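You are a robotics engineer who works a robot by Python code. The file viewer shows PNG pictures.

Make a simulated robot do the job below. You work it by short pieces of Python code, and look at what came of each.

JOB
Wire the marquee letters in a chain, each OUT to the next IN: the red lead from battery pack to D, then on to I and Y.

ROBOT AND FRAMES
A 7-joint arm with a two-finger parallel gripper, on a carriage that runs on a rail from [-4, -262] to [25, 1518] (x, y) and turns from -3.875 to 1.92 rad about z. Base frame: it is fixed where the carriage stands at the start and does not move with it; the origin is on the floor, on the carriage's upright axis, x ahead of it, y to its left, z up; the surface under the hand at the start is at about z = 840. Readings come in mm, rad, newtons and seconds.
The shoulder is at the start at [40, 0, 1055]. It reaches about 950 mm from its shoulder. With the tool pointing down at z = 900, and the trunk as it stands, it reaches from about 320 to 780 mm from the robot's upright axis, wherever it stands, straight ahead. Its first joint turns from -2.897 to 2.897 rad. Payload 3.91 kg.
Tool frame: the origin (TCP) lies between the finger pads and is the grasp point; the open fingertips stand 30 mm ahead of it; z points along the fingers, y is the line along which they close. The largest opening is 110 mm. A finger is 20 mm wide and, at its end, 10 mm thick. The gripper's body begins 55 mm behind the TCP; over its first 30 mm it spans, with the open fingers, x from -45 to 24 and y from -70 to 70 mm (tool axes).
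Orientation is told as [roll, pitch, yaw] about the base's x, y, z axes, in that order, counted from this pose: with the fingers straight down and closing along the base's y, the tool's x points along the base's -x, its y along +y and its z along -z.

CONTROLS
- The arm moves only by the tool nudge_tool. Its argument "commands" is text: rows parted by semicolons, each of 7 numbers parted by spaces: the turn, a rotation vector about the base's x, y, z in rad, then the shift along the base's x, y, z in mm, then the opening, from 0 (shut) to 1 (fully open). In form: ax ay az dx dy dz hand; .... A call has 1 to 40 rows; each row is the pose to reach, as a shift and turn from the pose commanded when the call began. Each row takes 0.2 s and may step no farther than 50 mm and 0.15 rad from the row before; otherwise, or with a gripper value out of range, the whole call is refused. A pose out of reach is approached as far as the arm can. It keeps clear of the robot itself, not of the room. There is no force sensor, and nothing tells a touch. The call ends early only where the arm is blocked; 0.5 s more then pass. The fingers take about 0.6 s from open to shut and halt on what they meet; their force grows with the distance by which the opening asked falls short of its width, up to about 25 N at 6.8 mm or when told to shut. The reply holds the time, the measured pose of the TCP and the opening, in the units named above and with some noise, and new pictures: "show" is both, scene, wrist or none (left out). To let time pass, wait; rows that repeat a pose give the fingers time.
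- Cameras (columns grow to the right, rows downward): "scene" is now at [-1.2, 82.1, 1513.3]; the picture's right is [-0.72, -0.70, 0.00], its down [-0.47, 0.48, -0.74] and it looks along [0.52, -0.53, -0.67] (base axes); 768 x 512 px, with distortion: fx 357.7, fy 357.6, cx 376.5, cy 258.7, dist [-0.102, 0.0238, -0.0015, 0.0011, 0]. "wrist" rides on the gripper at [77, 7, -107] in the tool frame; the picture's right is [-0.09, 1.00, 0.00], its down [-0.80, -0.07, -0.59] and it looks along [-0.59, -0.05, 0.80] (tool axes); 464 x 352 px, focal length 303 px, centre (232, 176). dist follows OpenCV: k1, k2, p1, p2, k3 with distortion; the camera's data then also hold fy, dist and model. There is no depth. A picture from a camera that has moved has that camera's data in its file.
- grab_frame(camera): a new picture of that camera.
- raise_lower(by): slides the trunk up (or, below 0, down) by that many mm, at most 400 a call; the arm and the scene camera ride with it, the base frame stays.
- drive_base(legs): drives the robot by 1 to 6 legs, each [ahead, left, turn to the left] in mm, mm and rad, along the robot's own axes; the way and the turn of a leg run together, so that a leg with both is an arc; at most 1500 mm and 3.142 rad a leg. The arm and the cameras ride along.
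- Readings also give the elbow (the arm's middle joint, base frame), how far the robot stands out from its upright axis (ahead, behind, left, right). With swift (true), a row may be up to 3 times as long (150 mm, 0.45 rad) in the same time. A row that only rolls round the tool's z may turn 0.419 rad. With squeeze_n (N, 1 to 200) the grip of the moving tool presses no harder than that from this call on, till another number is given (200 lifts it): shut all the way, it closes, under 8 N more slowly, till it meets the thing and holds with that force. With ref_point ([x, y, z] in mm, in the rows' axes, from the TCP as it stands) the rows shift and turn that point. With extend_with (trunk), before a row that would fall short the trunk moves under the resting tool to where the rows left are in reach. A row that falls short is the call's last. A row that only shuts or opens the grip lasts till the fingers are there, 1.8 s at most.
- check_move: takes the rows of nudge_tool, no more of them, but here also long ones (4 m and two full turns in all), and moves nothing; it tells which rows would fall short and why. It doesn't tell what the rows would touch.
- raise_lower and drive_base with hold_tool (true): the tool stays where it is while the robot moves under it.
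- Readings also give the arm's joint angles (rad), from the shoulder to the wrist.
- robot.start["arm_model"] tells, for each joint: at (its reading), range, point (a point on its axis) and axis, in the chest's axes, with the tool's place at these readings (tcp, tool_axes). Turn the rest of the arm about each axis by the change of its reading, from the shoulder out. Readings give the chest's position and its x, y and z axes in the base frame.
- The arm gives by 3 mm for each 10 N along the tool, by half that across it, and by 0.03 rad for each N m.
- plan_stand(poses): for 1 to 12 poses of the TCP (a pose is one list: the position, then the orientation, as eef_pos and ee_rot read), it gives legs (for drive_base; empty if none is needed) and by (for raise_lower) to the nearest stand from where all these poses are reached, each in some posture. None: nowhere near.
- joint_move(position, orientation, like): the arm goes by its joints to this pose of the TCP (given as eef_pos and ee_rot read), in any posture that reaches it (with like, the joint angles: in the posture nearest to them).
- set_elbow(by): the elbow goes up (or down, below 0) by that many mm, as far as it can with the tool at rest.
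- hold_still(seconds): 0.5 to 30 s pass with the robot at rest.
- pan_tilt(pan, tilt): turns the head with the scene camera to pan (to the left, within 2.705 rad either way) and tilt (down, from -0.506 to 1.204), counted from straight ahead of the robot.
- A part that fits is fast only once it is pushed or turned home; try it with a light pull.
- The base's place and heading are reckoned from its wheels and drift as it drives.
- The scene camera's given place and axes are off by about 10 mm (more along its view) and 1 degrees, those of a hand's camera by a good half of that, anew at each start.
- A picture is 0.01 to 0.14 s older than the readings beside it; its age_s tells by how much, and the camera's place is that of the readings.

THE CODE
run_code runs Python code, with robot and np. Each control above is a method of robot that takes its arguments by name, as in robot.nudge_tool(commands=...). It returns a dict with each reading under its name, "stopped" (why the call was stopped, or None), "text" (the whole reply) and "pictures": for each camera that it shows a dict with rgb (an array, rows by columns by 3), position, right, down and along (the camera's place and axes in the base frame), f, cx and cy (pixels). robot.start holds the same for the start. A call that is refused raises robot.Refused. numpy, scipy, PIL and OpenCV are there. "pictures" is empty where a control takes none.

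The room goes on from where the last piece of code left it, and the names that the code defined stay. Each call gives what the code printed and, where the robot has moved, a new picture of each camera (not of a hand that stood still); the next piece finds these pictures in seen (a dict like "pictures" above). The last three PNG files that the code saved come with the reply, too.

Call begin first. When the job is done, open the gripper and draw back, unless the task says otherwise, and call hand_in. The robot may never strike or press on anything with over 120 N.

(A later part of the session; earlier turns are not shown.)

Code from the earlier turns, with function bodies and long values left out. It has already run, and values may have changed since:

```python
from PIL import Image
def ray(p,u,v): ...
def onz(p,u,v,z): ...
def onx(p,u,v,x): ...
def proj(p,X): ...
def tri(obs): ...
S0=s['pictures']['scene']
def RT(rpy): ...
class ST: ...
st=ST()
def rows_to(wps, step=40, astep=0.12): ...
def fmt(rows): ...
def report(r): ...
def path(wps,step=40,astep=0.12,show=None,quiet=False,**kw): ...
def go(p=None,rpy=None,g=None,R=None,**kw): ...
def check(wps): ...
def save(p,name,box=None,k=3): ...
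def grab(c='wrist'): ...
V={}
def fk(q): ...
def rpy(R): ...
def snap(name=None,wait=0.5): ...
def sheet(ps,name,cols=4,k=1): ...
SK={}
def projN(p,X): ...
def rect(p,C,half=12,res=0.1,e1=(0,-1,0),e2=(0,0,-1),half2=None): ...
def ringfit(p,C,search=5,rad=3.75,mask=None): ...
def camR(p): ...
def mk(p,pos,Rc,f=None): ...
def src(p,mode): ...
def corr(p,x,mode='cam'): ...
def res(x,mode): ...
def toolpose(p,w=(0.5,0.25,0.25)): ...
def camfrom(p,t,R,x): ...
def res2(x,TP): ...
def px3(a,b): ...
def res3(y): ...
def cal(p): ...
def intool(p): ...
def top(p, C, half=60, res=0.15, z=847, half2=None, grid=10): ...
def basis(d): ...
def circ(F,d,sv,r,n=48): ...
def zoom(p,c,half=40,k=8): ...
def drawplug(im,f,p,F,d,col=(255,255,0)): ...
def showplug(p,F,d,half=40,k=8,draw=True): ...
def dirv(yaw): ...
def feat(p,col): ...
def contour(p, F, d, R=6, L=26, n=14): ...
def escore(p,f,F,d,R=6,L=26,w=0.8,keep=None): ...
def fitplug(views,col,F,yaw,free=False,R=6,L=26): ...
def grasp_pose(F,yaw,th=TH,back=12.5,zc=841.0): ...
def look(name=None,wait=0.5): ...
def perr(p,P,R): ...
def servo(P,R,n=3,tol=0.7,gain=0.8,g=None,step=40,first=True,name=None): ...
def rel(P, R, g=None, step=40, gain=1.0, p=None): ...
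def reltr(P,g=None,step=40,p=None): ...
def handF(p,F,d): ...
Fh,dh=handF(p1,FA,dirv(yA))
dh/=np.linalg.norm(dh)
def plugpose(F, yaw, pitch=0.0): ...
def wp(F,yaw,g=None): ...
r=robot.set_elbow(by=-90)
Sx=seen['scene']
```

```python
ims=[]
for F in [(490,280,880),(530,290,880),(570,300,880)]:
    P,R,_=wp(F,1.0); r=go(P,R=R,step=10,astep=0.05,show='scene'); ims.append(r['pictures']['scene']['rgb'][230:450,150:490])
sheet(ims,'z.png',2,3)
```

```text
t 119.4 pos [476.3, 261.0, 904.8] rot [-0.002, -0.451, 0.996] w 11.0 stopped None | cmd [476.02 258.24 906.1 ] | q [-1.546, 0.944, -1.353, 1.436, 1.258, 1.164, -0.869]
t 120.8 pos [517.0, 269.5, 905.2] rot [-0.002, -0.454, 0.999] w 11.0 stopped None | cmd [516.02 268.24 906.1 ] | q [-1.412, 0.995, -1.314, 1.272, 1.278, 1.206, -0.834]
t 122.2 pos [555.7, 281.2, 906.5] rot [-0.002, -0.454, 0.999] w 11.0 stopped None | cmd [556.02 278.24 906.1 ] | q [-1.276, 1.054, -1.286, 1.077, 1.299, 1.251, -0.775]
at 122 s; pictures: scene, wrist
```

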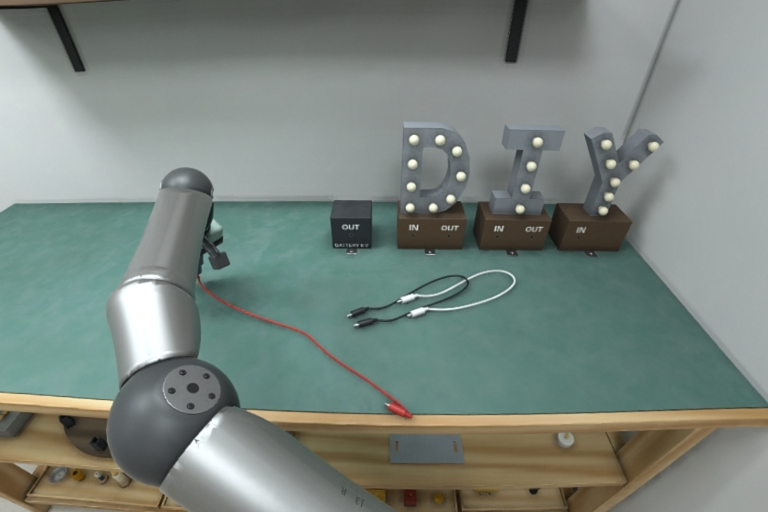

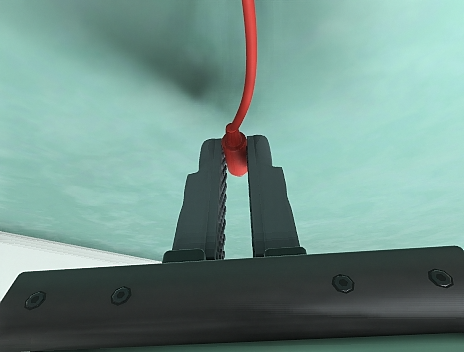

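```python
P1,R1=plugpose((620,320,910),0.85,-0.1);P2,R2=plugpose((670,335,930),0.8,-0.2)
check([(P1,R1,None),(P2,R2,None)])
r=go(P1,R=R1,step=10,astep=0.05,show='scene'); a=r['pictures']['scene']['rgb'][230:450,150:490]
Image.fromarray(a).resize((1360,880),Image.BICUBIC).save('z.png')
```

```text
every row is in reach
t 124.0 pos [602.1, 299.6, 933.3] rot [-0.001, -0.554, 0.849] w 11.0 stopped None | cmd [601.3  298.71 933.38] | q [-1.159, 1.096, -1.285, 0.853, 1.309, 1.197, -0.541]
at 124 s; pictures: scene, wrist, z.png
```

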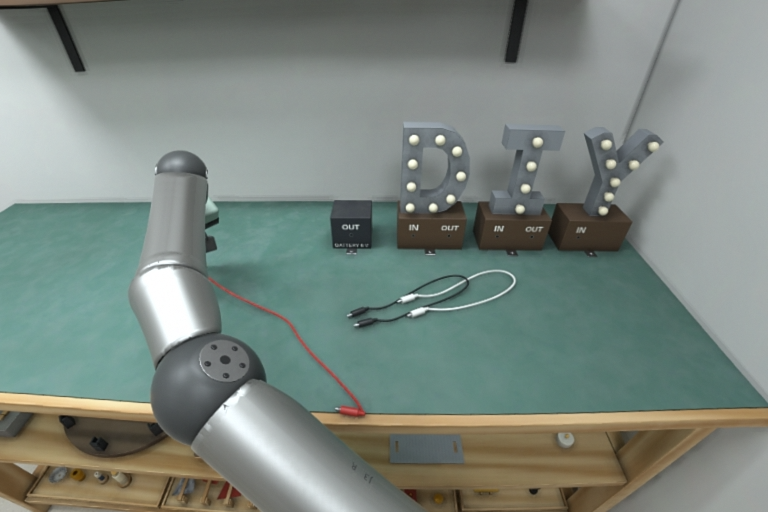

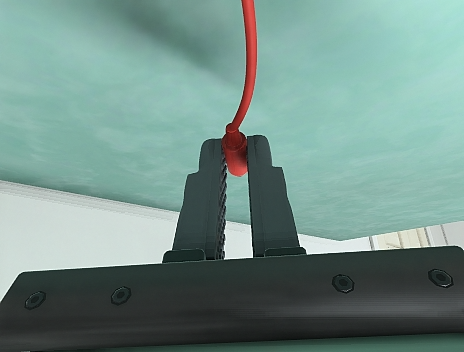

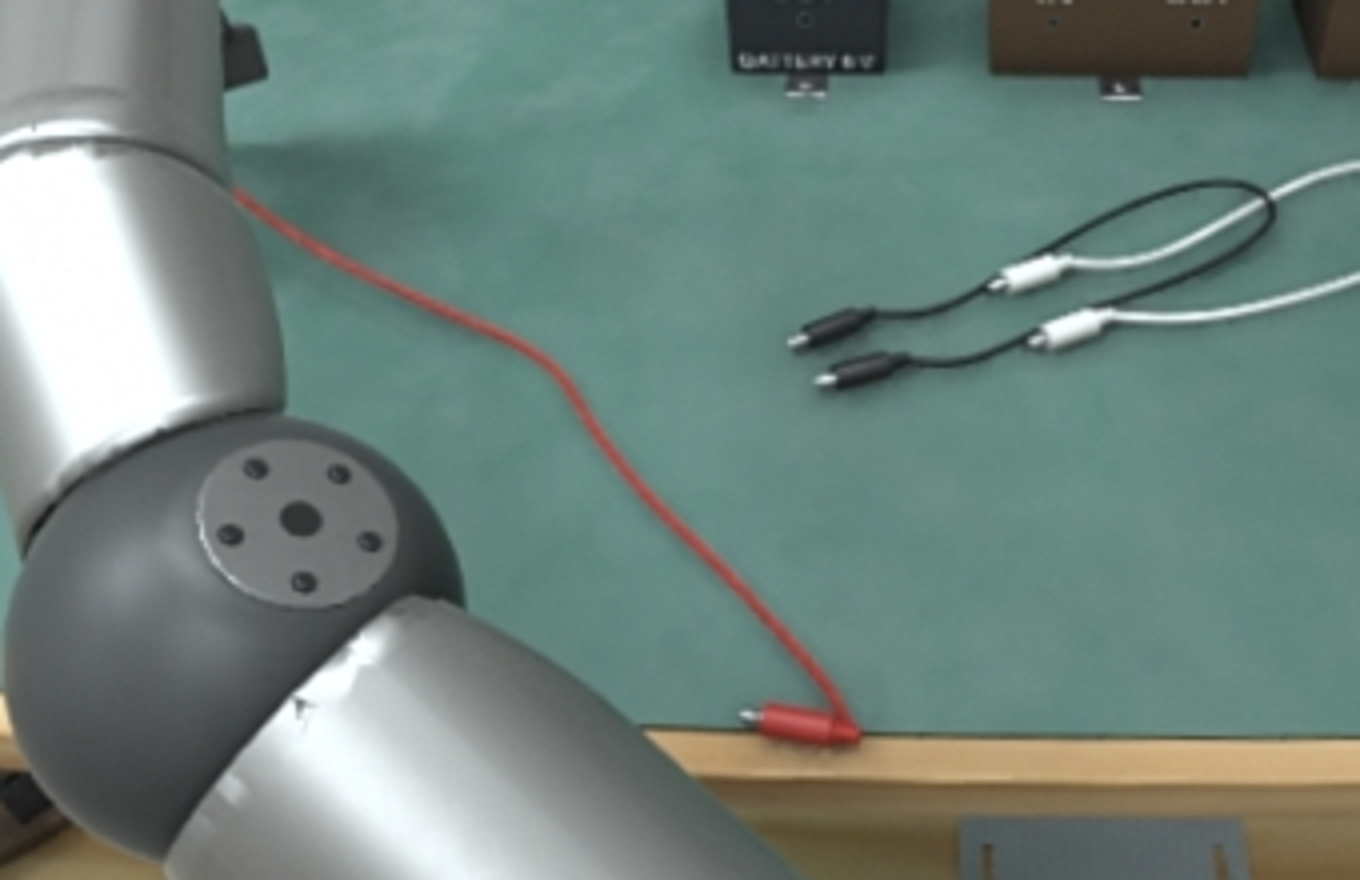

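```python
Sx=seen['scene']
print('wall foot',onz(Sx,200,203,840),onz(Sx,300,202,840))
ims=[]
for F,pt in [((655,315,920),-0.15),((690,305,930),-0.2),((720,295,935),-0.2)]:
    P,R=plugpose(F,0.75,pt); r=go(P,R=R,step=8,astep=0.05,show='scene'); ims.append(r['pictures']['scene']['rgb'][230:450,150:490])
sheet(ims,'z.png',2,3)
```

```text
wall foot [909.03 427.84 840.  ] [908.7  133.87 840.  ]
t 125.5 pos [633.1, 295.6, 940.1] rot [0.0, -0.603, 0.745] w 11.0 stopped None | cmd [633.43 294.91 941.94] | q [-1.089, 1.126, -1.292, 0.749, 1.299, 1.157, -0.408]
t 126.9 pos [669.6, 287.5, 948.1] rot [-0.001, -0.656, 0.748] w 11.0 stopped None | cmd [667.66 284.19 950.44] | q [-0.976, 1.162, -1.306, 0.607, 1.367, 1.147, -0.396]
t 128.4 pos [693.9, 277.1, 954.1] rot [-0.001, -0.656, 0.748] w 11.0 stopped None | cmd [697.66 274.19 955.44] | q [-0.744, 1.215, -1.211, 0.213, 1.281, 1.203, -0.215]
at 128 s; pictures: scene, wrist
```

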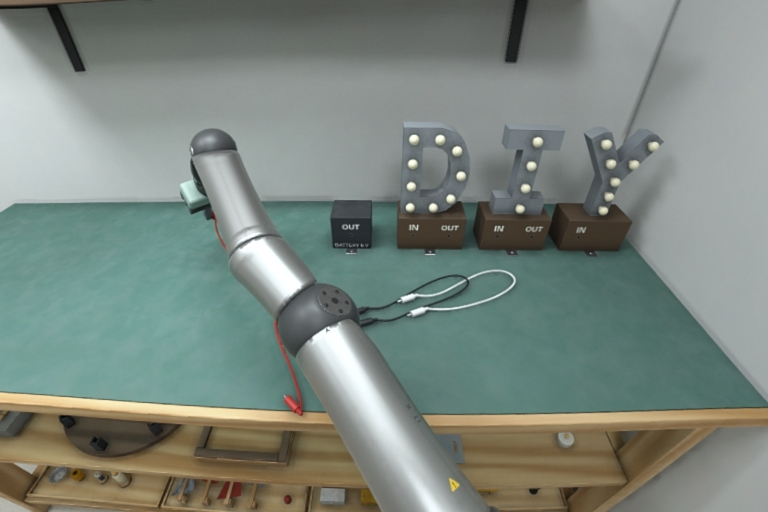

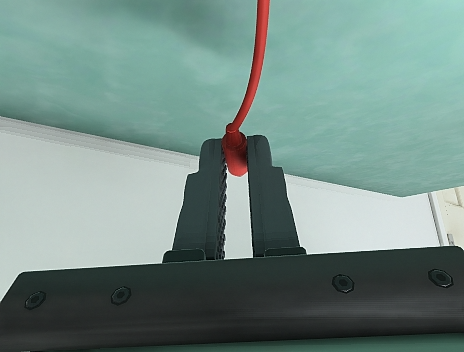

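```python
Sx=seen['scene']
fr=[robot.grab_frame(camera='scene')['pictures']['scene']['rgb'].astype(float) for i in range(6)]
av=np.mean(fr,0).astype(np.uint8)
Image.fromarray(av[365:440,255:340]).resize((85*12,75*12),Image.BICUBIC).save('z.png')
sheet([i[90:,80:260] for i in ims],'z2.png',3,4)
for u,v in [(285,396),(301,414),(298,390),(278,325)]: print((u,v),onz(Sx,u,v,843))
```

```text
(285, 396) [311.95  58.79 843.  ]
(301, 414) [282.91  29.45 843.  ]
(298, 390) [322.76  40.18 843.  ]
(278, 325) [455.04  98.87 843.  ]
at 128 s; pictures: z.png
```

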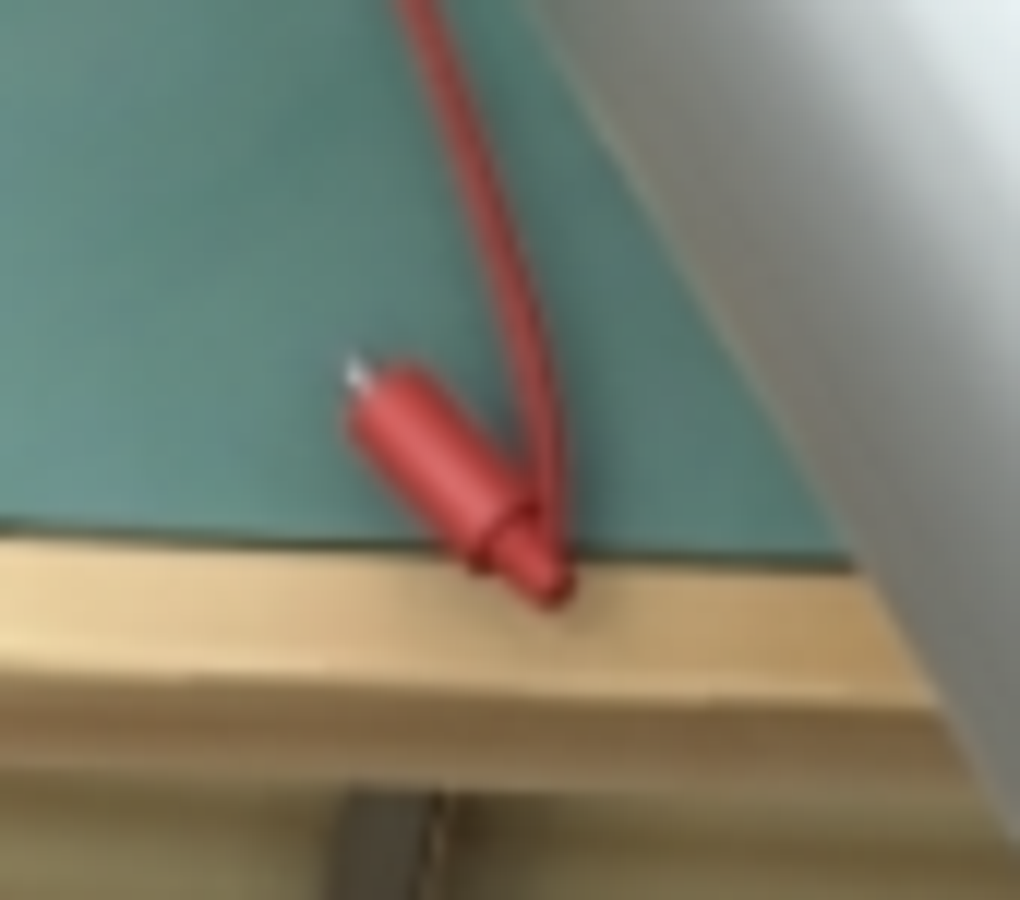

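```python
r=robot.pan_tilt(pan=0.0,tilt=0.3);S1=r['pictures']['scene'];save(S1,'z.png',None,2)
r=robot.pan_tilt(pan=0.0,tilt=0.68)
```

```text
at 131 s; pictures: scene, wrist, z.png
```

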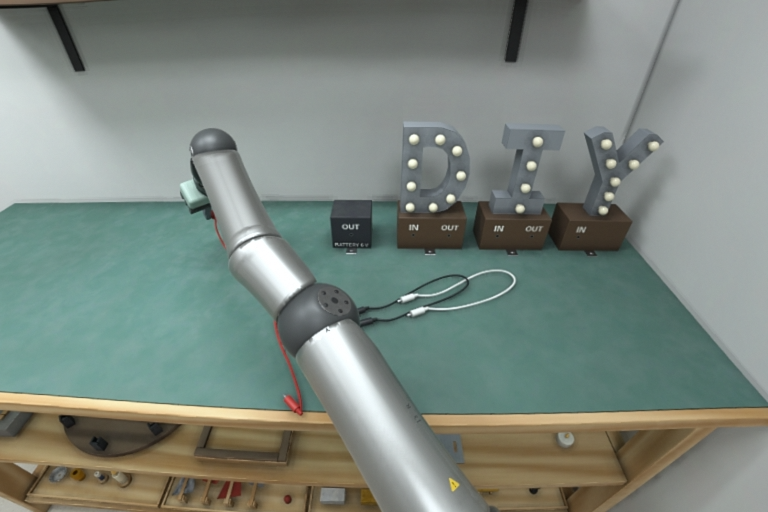

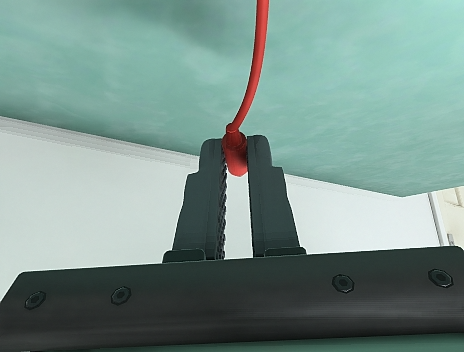

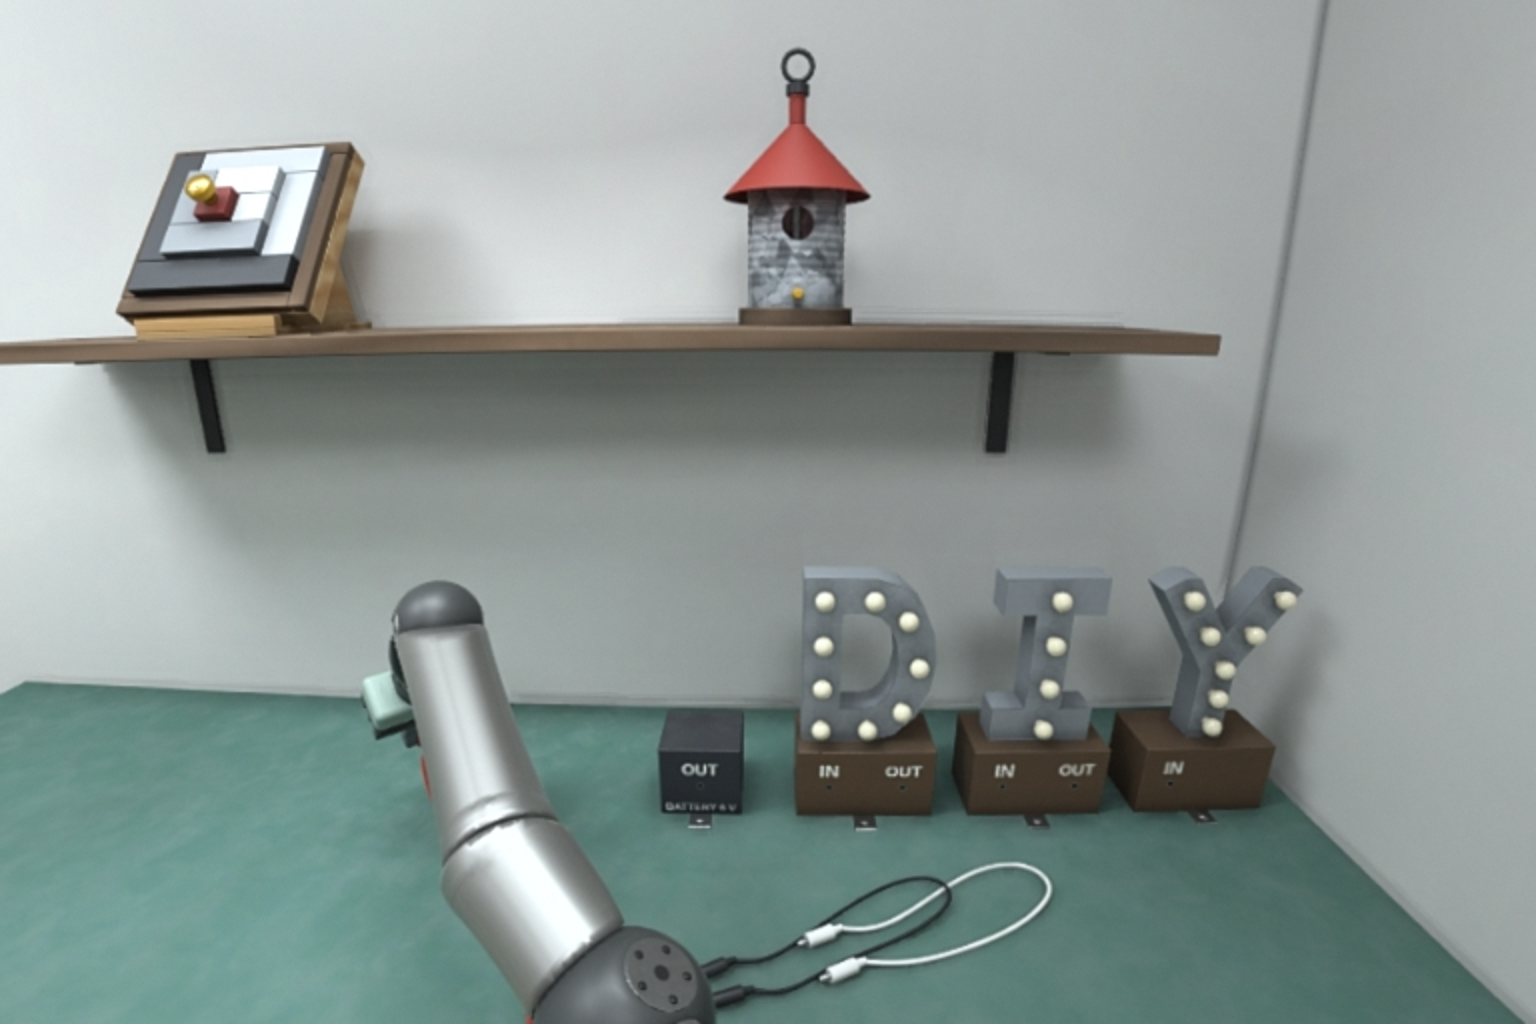

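```python
print(tri([(S0,337,40),(S1,610,168)]),tri([(S0,338,48),(S1,609,177)]))
Bp=np.array([283,30,843.])
def sph(B,rad,az,el): return B+rad*np.array([np.cos(el)*np.cos(az),np.cos(el)*np.sin(az),np.sin(el)])
def bootpose(Q,yaw,pt):
    P,R=plugpose([0,0,0],yaw,pt); return P+Q+35*(R@dh),R,None
print(st.p+st.R@(Fh-35*dh)-Bp,np.linalg.norm(st.p+st.R@(Fh-35*dh)-Bp))
wps=[bootpose(sph(Bp,470,az,el),yw,pt) for az,el,yw,pt in [(0.5,0.3,0.7,-0.22),(0.45,0.45,0.65,-0.27),(0.4,0.6,0.6,-0.32),(0.35,0.75,0.55,-0.36)]]
for w in wps: print(w[0])
check(wps)
```

```text
(array([ 734.46, -540.38, 1354.38]), [4.25, 4.25]) (array([ 731.86, -539.75, 1337.08]), [4.12, 4.12])
[411.9  241.62  85.05] 485.0515552352928
[ 679.5   247.34 1009.36]
[ 665.55  215.2  1075.02]
[ 640.67  181.32 1136.03]
[ 605.5   147.58 1191.01]
every row is in reach
at 131 s; pictures: scene, wrist
```

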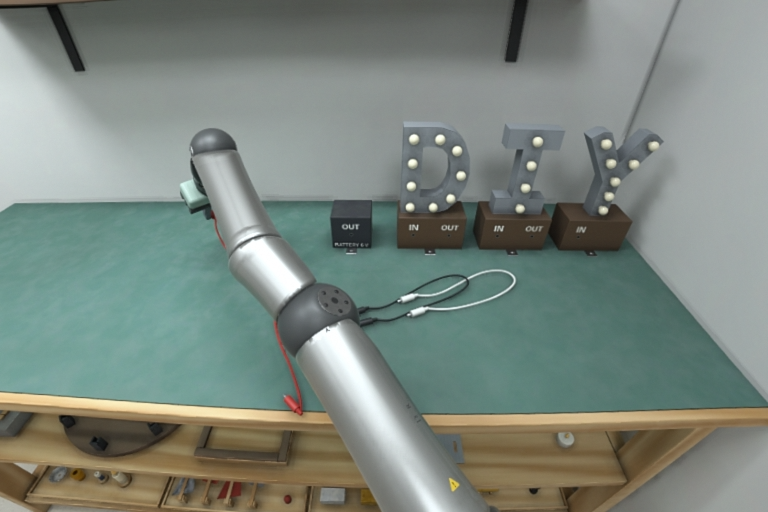

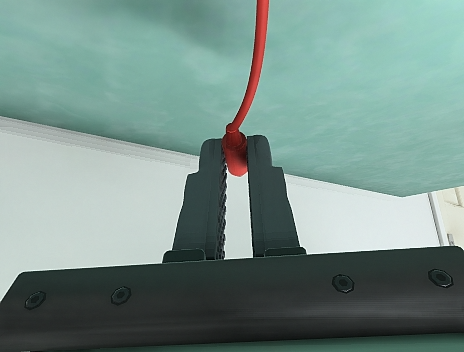

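```python
ims=[]
for rad,az,el,yw,pt in [(482,0.5,0.3,0.7,-0.22),(482,0.45,0.45,0.65,-0.27),(485,0.4,0.6,0.6,-0.32),(495,0.35,0.72,0.55,-0.36)]:
    r=path([bootpose(sph(Bp,rad,az,el),yw,pt)],step=14,astep=0.05,show='scene'); ims.append(r['pictures']['scene']['rgb'][150:450,150:450])
sheet(ims,'z.png',2,3)
```

```text
t 132.3 pos [685.0, 254.1, 1011.9] rot [0.003, -0.669, 0.697] w 11.0 stopped None | cmd [ 689.56  252.84 1012.9 ] | q [-0.808, 1.121, -1.293, 0.347, 1.316, 1.25, -0.241]
t 134.1 pos [671.6, 221.6, 1076.8] rot [-0.005, -0.72, 0.653] w 11.0 stopped None | cmd [ 675.28  219.9  1080.24] | q [-0.911, 0.988, -1.312, 0.557, 1.257, 1.243, -0.311]
t 135.7 pos [649.4, 186.7, 1141.5] rot [0.005, -0.773, 0.593] w 11.0 stopped None | cmd [ 652.07  186.14 1144.5 ] | q [-0.993, 0.881, -1.4, 0.675, 1.241, 1.265, -0.328]
t 137.3 pos [626.7, 159.1, 1194.6] rot [-0.002, -0.814, 0.55] w 11.0 stopped None | cmd [ 632.03  157.27 1197.04] | q [-1.052, 0.791, -1.442, 0.731, 1.173, 1.276, -0.314]
at 138 s; pictures: scene, wrist, z.png
```

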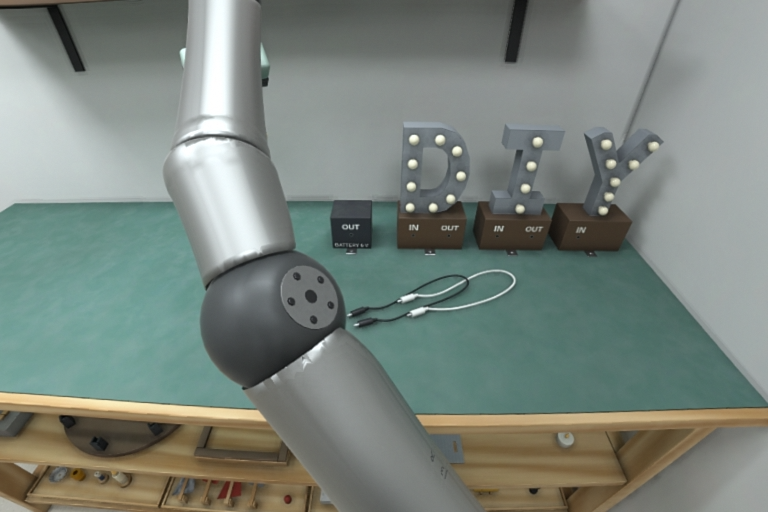

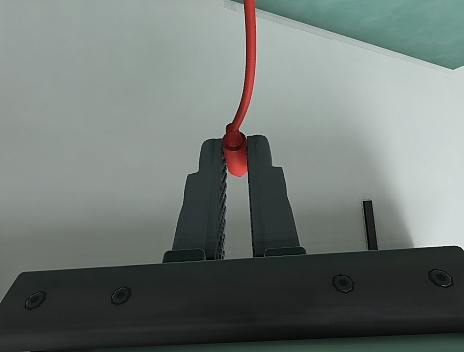

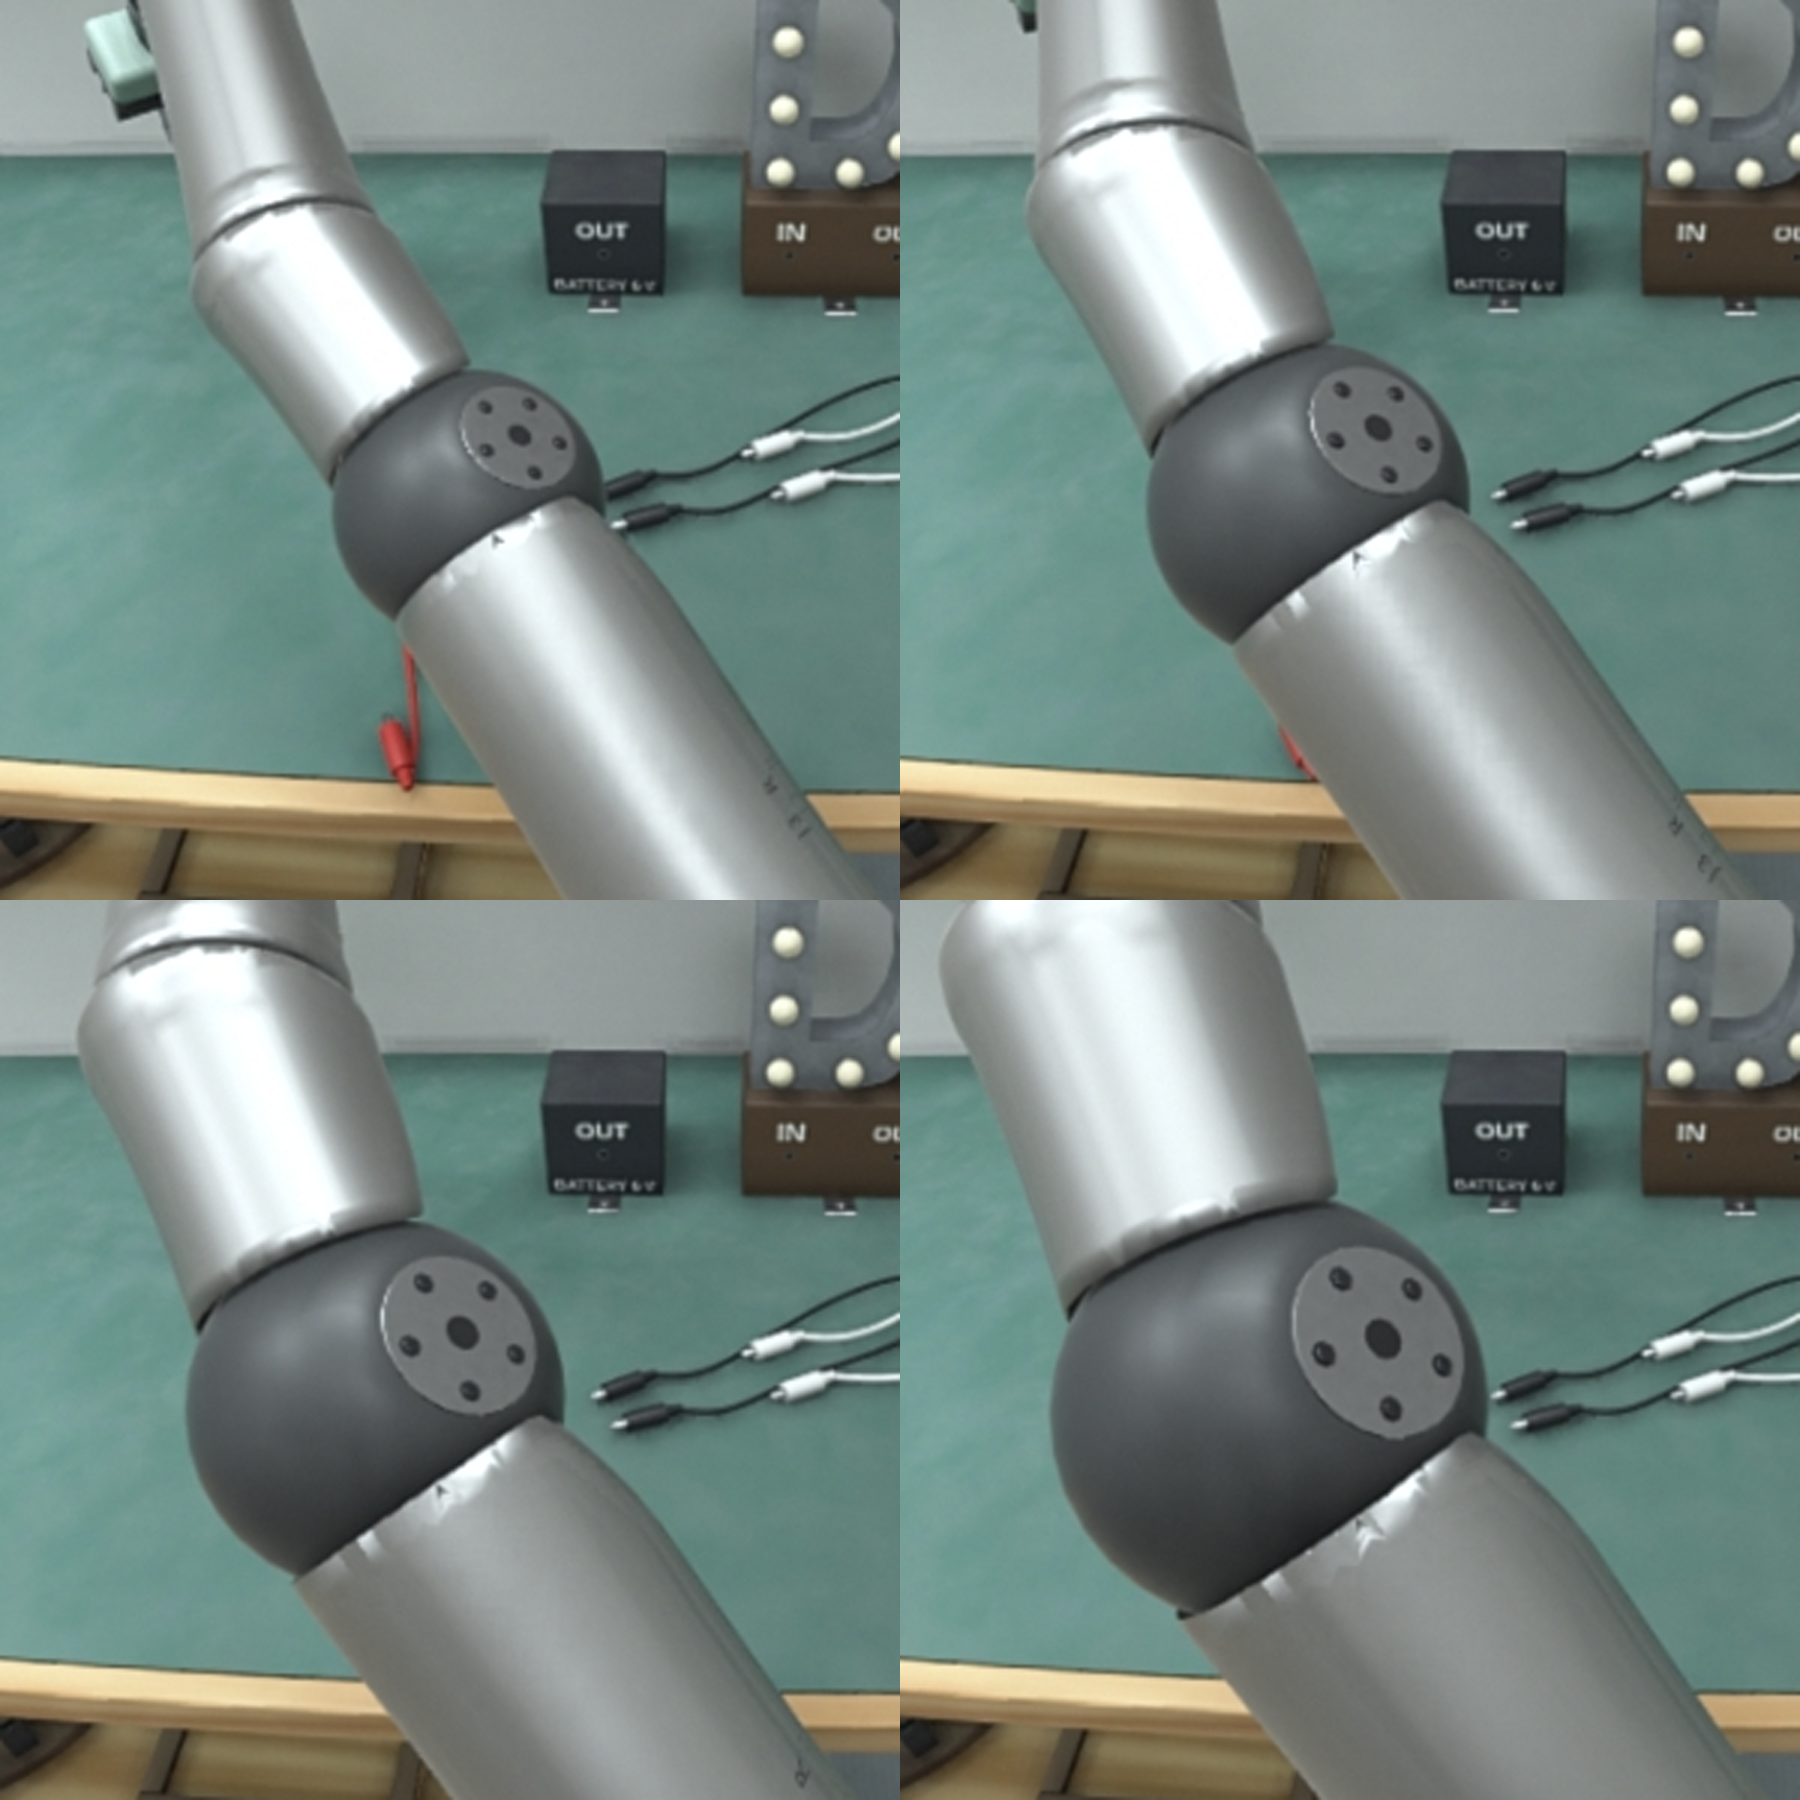

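```python
go(st.p+[-15,-10,65],step=12)
print(st.last['elbow'])
r=robot.set_elbow(by=-90);print(r['text'])
```

```text
!! STOP/ERR 12.747907778980604 time_s: 142.0
eef_pos: [616.4, 151.7, 1250.1]
ee_rot: [-0.002, -0.814, 0.55]
gripper_width: 11.0
joint angles: [-0.721, 0.799, -1.37, 0.195, 1.257, 1.473, -0.065]
elbow: [271.6, -78.4, 1140.9]
out of reach, approached as far as the arm can: row 6 (row 6: the arm is stretched; short by 10.0 mm and 0.0 rad)
joints allow a turn about the tool's z of: [3.142, -2.967]
trunk travel left (down, up): [-330.0, 260.0]
robot x, y, heading: [-2.6, -232.2, 0.001]
stands out: [652.0, 209.0, 1962.0, 242.0]
chest position: [-2.5, -233.2, 884.1]
chest axes: [[1.0, 0.0017, -0.0001], [-0.0017, 1.0, -0.0001], [0.0001, 0.0001, 1.0]]
head pan, tilt: [-0.002, 0.681]
Traceback (most recent call last):
  File "code32", line 2, in <module>
    go(st.p+[-15,-10,65],step=12)
    ~~^^^^^^^^^^^^^^^^^^^^^^^^^^^
  File "code3", line 43, in go
    return path([(p,R,g)],**kw)
  File "code3", line 38, in path
    raise RuntimeError('stopped')
RuntimeError: stopped
at 142 s; pictures: scene, wrist
```

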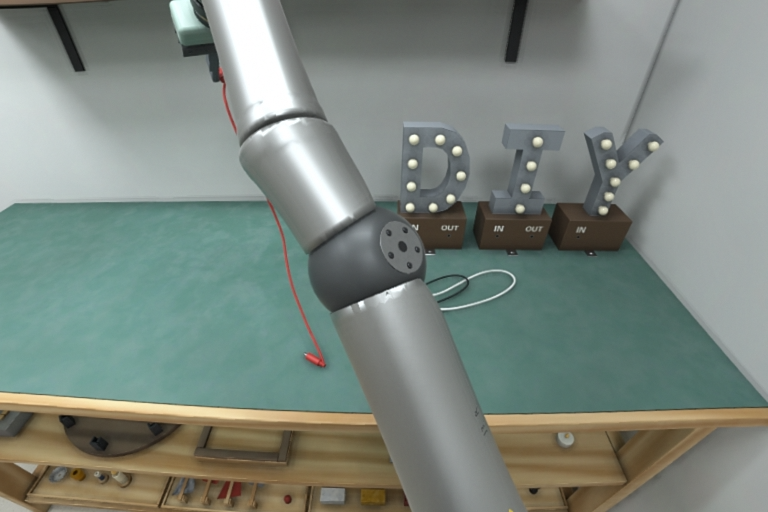

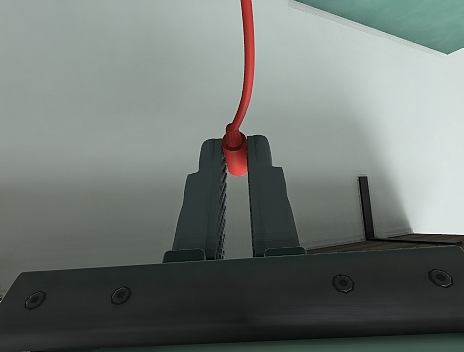

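```python
print(onz(seen['scene'],325,364,846),onz(seen['scene'],304,353,846))
ims=[]
for Q,yw,pt in [((590,210,1130),0.6,-0.3),((600,280,1000),0.6,-0.2),((600,290,910),0.5,-0.1),((620,170,905),0.3,-0.05)]:
    r=path([bootpose(np.array(Q,float),yw,pt)],step=20,astep=0.05,show='scene'); ims.append(r['pictures']['scene']['rgb'][150:450,150:450])
sheet(ims,'z.png',2,3)
```

```text
[369.32   2.24 846.  ] [390.92  40.35 846.  ]
t 146.6 pos [589.1, 208.9, 1156.5] rot [0.003, -0.755, 0.593] w 11.0 stopped None | cmd [ 590.84  210.57 1157.63] | q [-1.206, 0.824, -1.48, 0.836, 1.162, 1.271, -0.314]
t 148.9 pos [601.9, 280.1, 1027.3] rot [0.004, -0.658, 0.601] w 11.0 stopped None | cmd [ 603.11  282.13 1027.39] | q [-1.204, 1.005, -1.384, 0.833, 1.194, 1.178, -0.257]
t 150.6 pos [605.5, 291.6, 940.4] rot [0.004, -0.558, 0.496] w 11.0 stopped None | cmd [605.69 293.11 936.88] | q [-1.203, 1.127, -1.37, 0.829, 1.178, 1.175, -0.122]
t 152.6 pos [627.1, 169.1, 933.8] rot [0.001, -0.503, 0.295] w 11.0 stopped None | cmd [627.47 172.31 931.52] | q [-1.239, 1.061, -1.422, 1.159, 1.148, 1.155, -0.213]
at 153 s; pictures: scene, wrist, z.png
```

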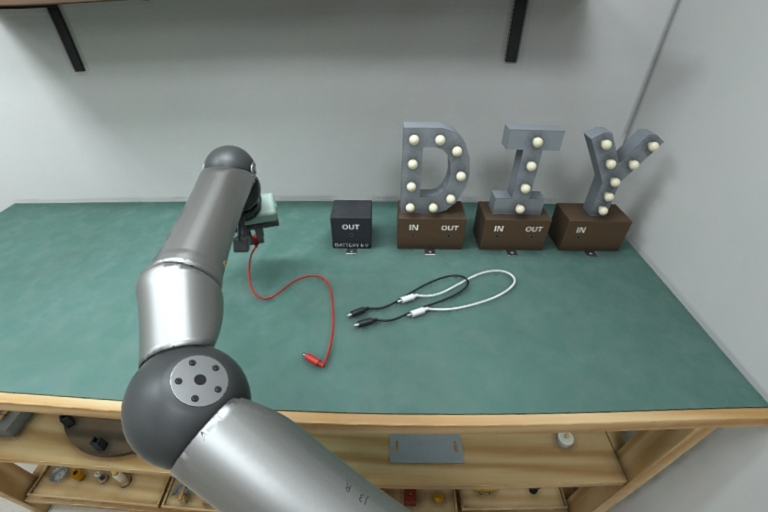

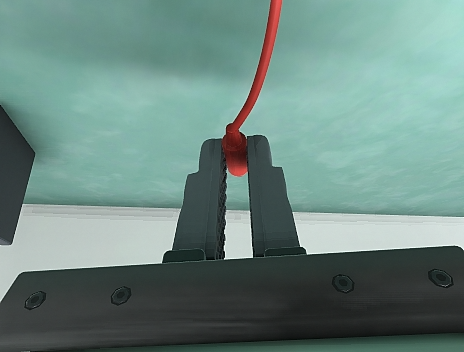

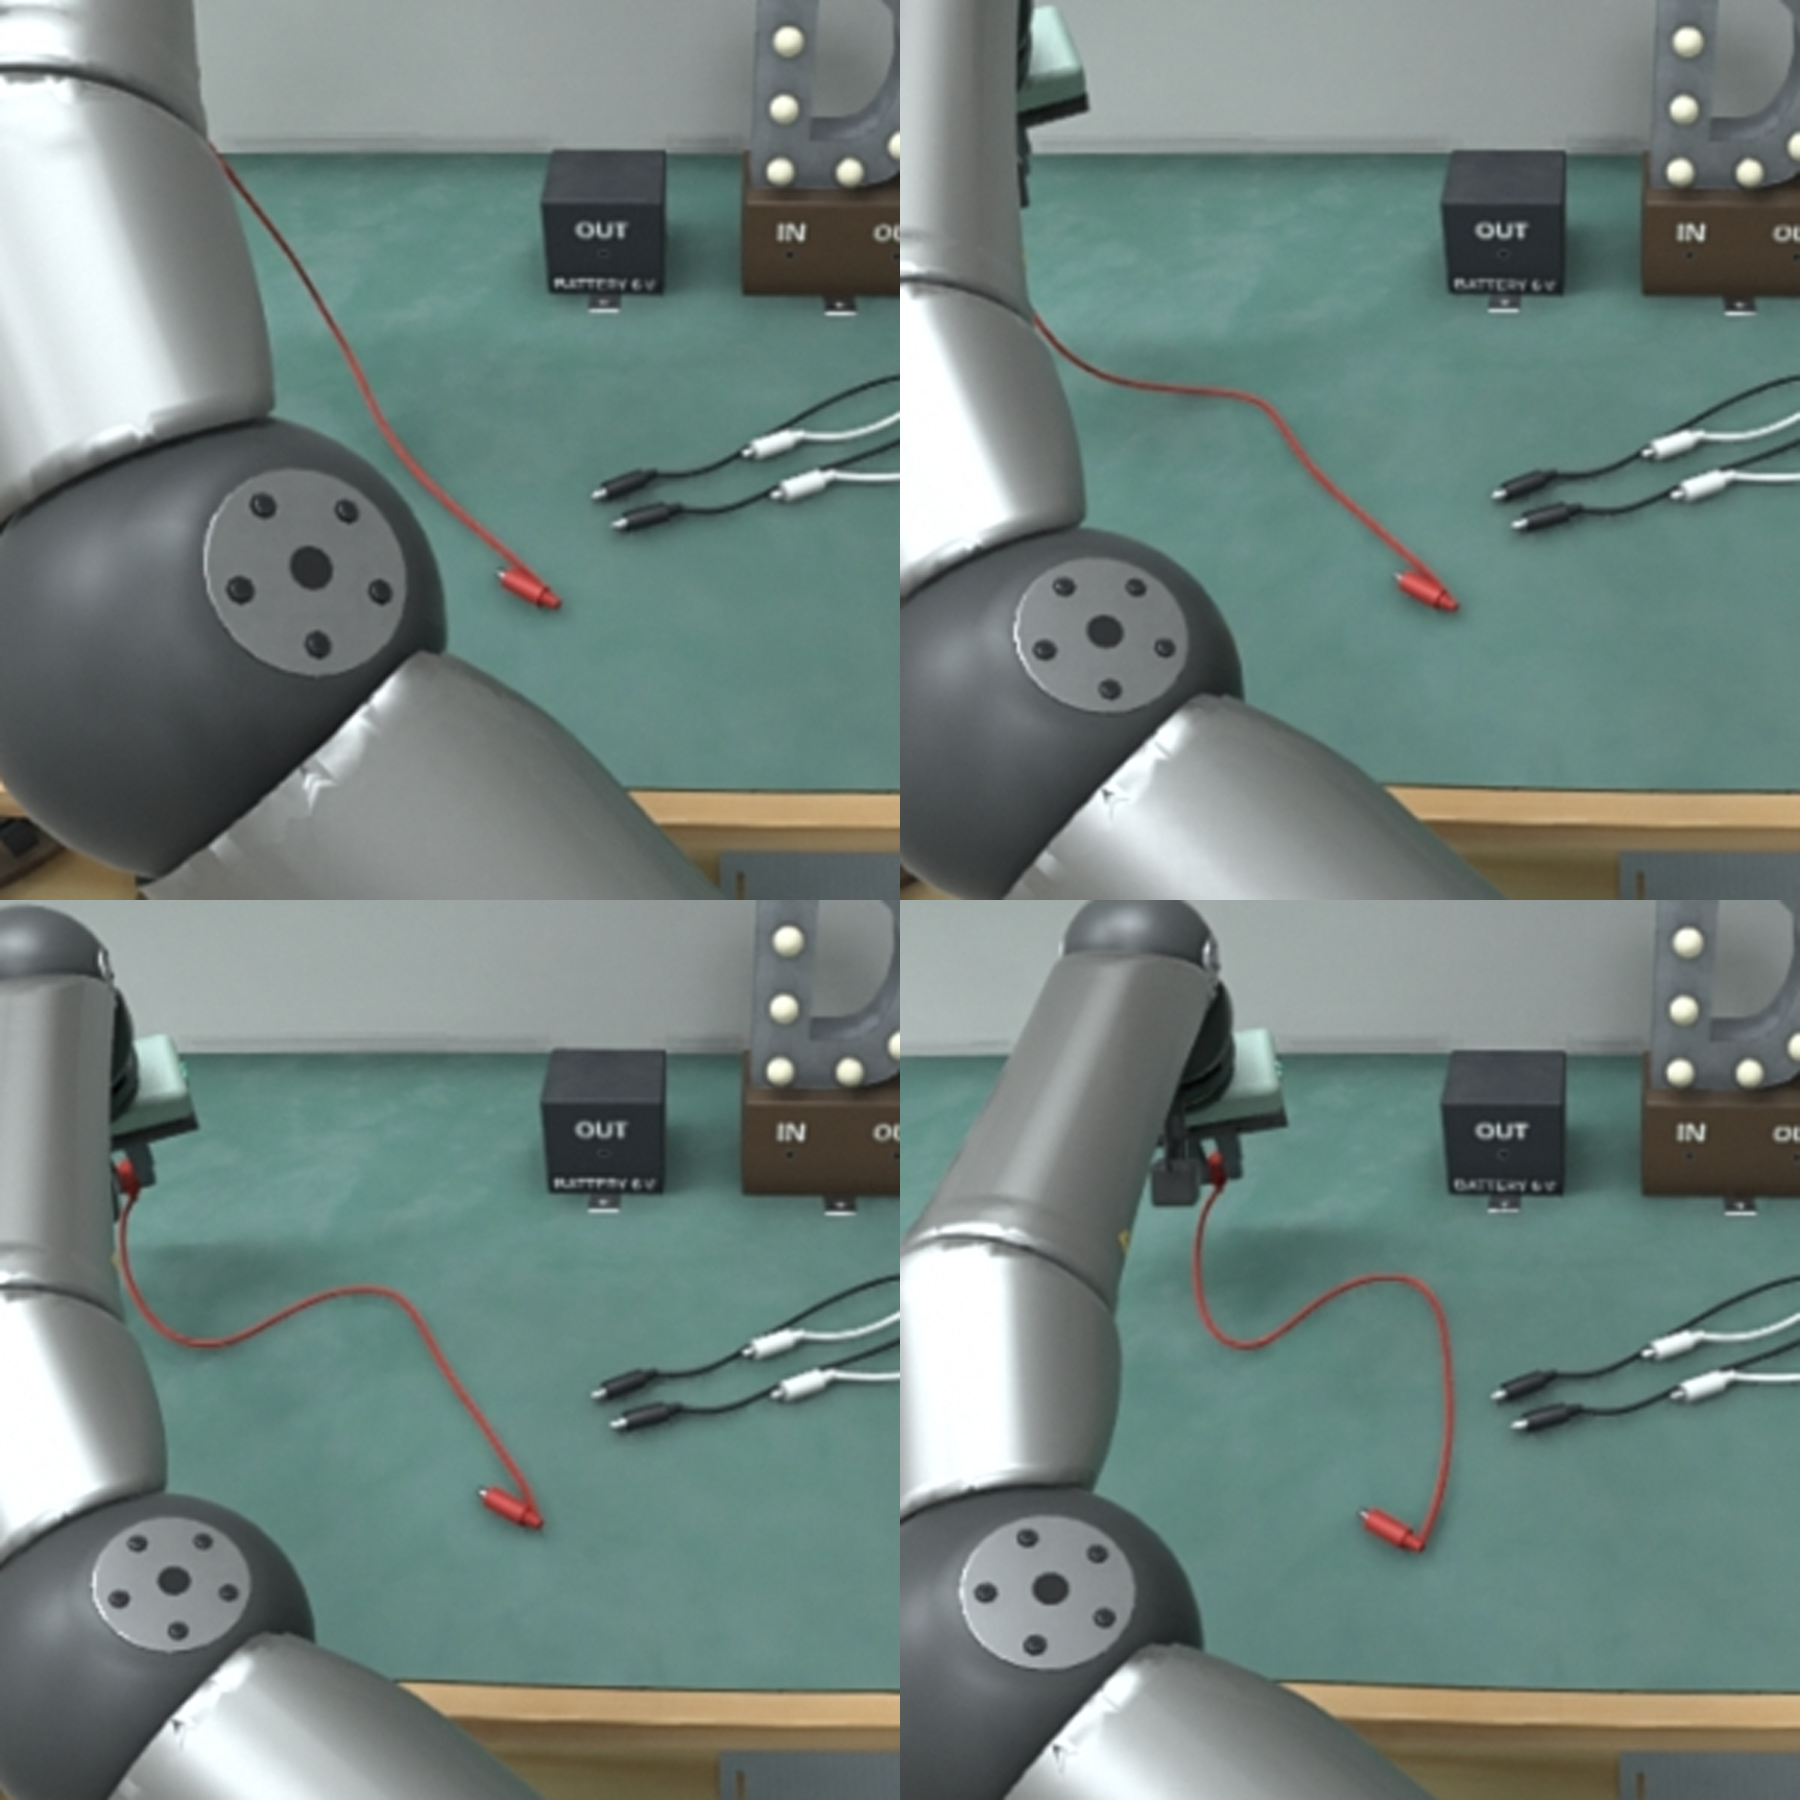

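```python
YI=-0.016; DI=dirv(YI)
path([wp([650,80,895],0.1),wp(SK['B']-40*DI,YI)],step=18,astep=0.05)
p=look('b0')
u,scv,X=ringfit(p,SK['B'],search=4);print(u,scv,X,X-SK['B'])
print('plug',p['t']+p['R']@Fh,p['R']@dh)
sheet([showplug(intool(q),Fh,dh,36,8,dr) for dr in (False,True) for q in (V['lift'],p)],'z.png',2)
```

```text
t 155.6 pos [633.9, -25.4, 907.2] rot [0.0, -0.456, -0.019] w 11.0 stopped None | cmd [633.5  -22.84 906.14] | q [-1.197, 1.009, -1.499, 1.536, 1.147, 1.093, -0.325]
[246.23 193.17] 0.6908155679702759 [699.36 -24.   879.44] [ 0.  -0.1 -0.6]
plug [659.28 -26.24 880.32] [ 1.   -0.02  0.  ]
at 156 s; pictures: scene, wrist, z.png
```

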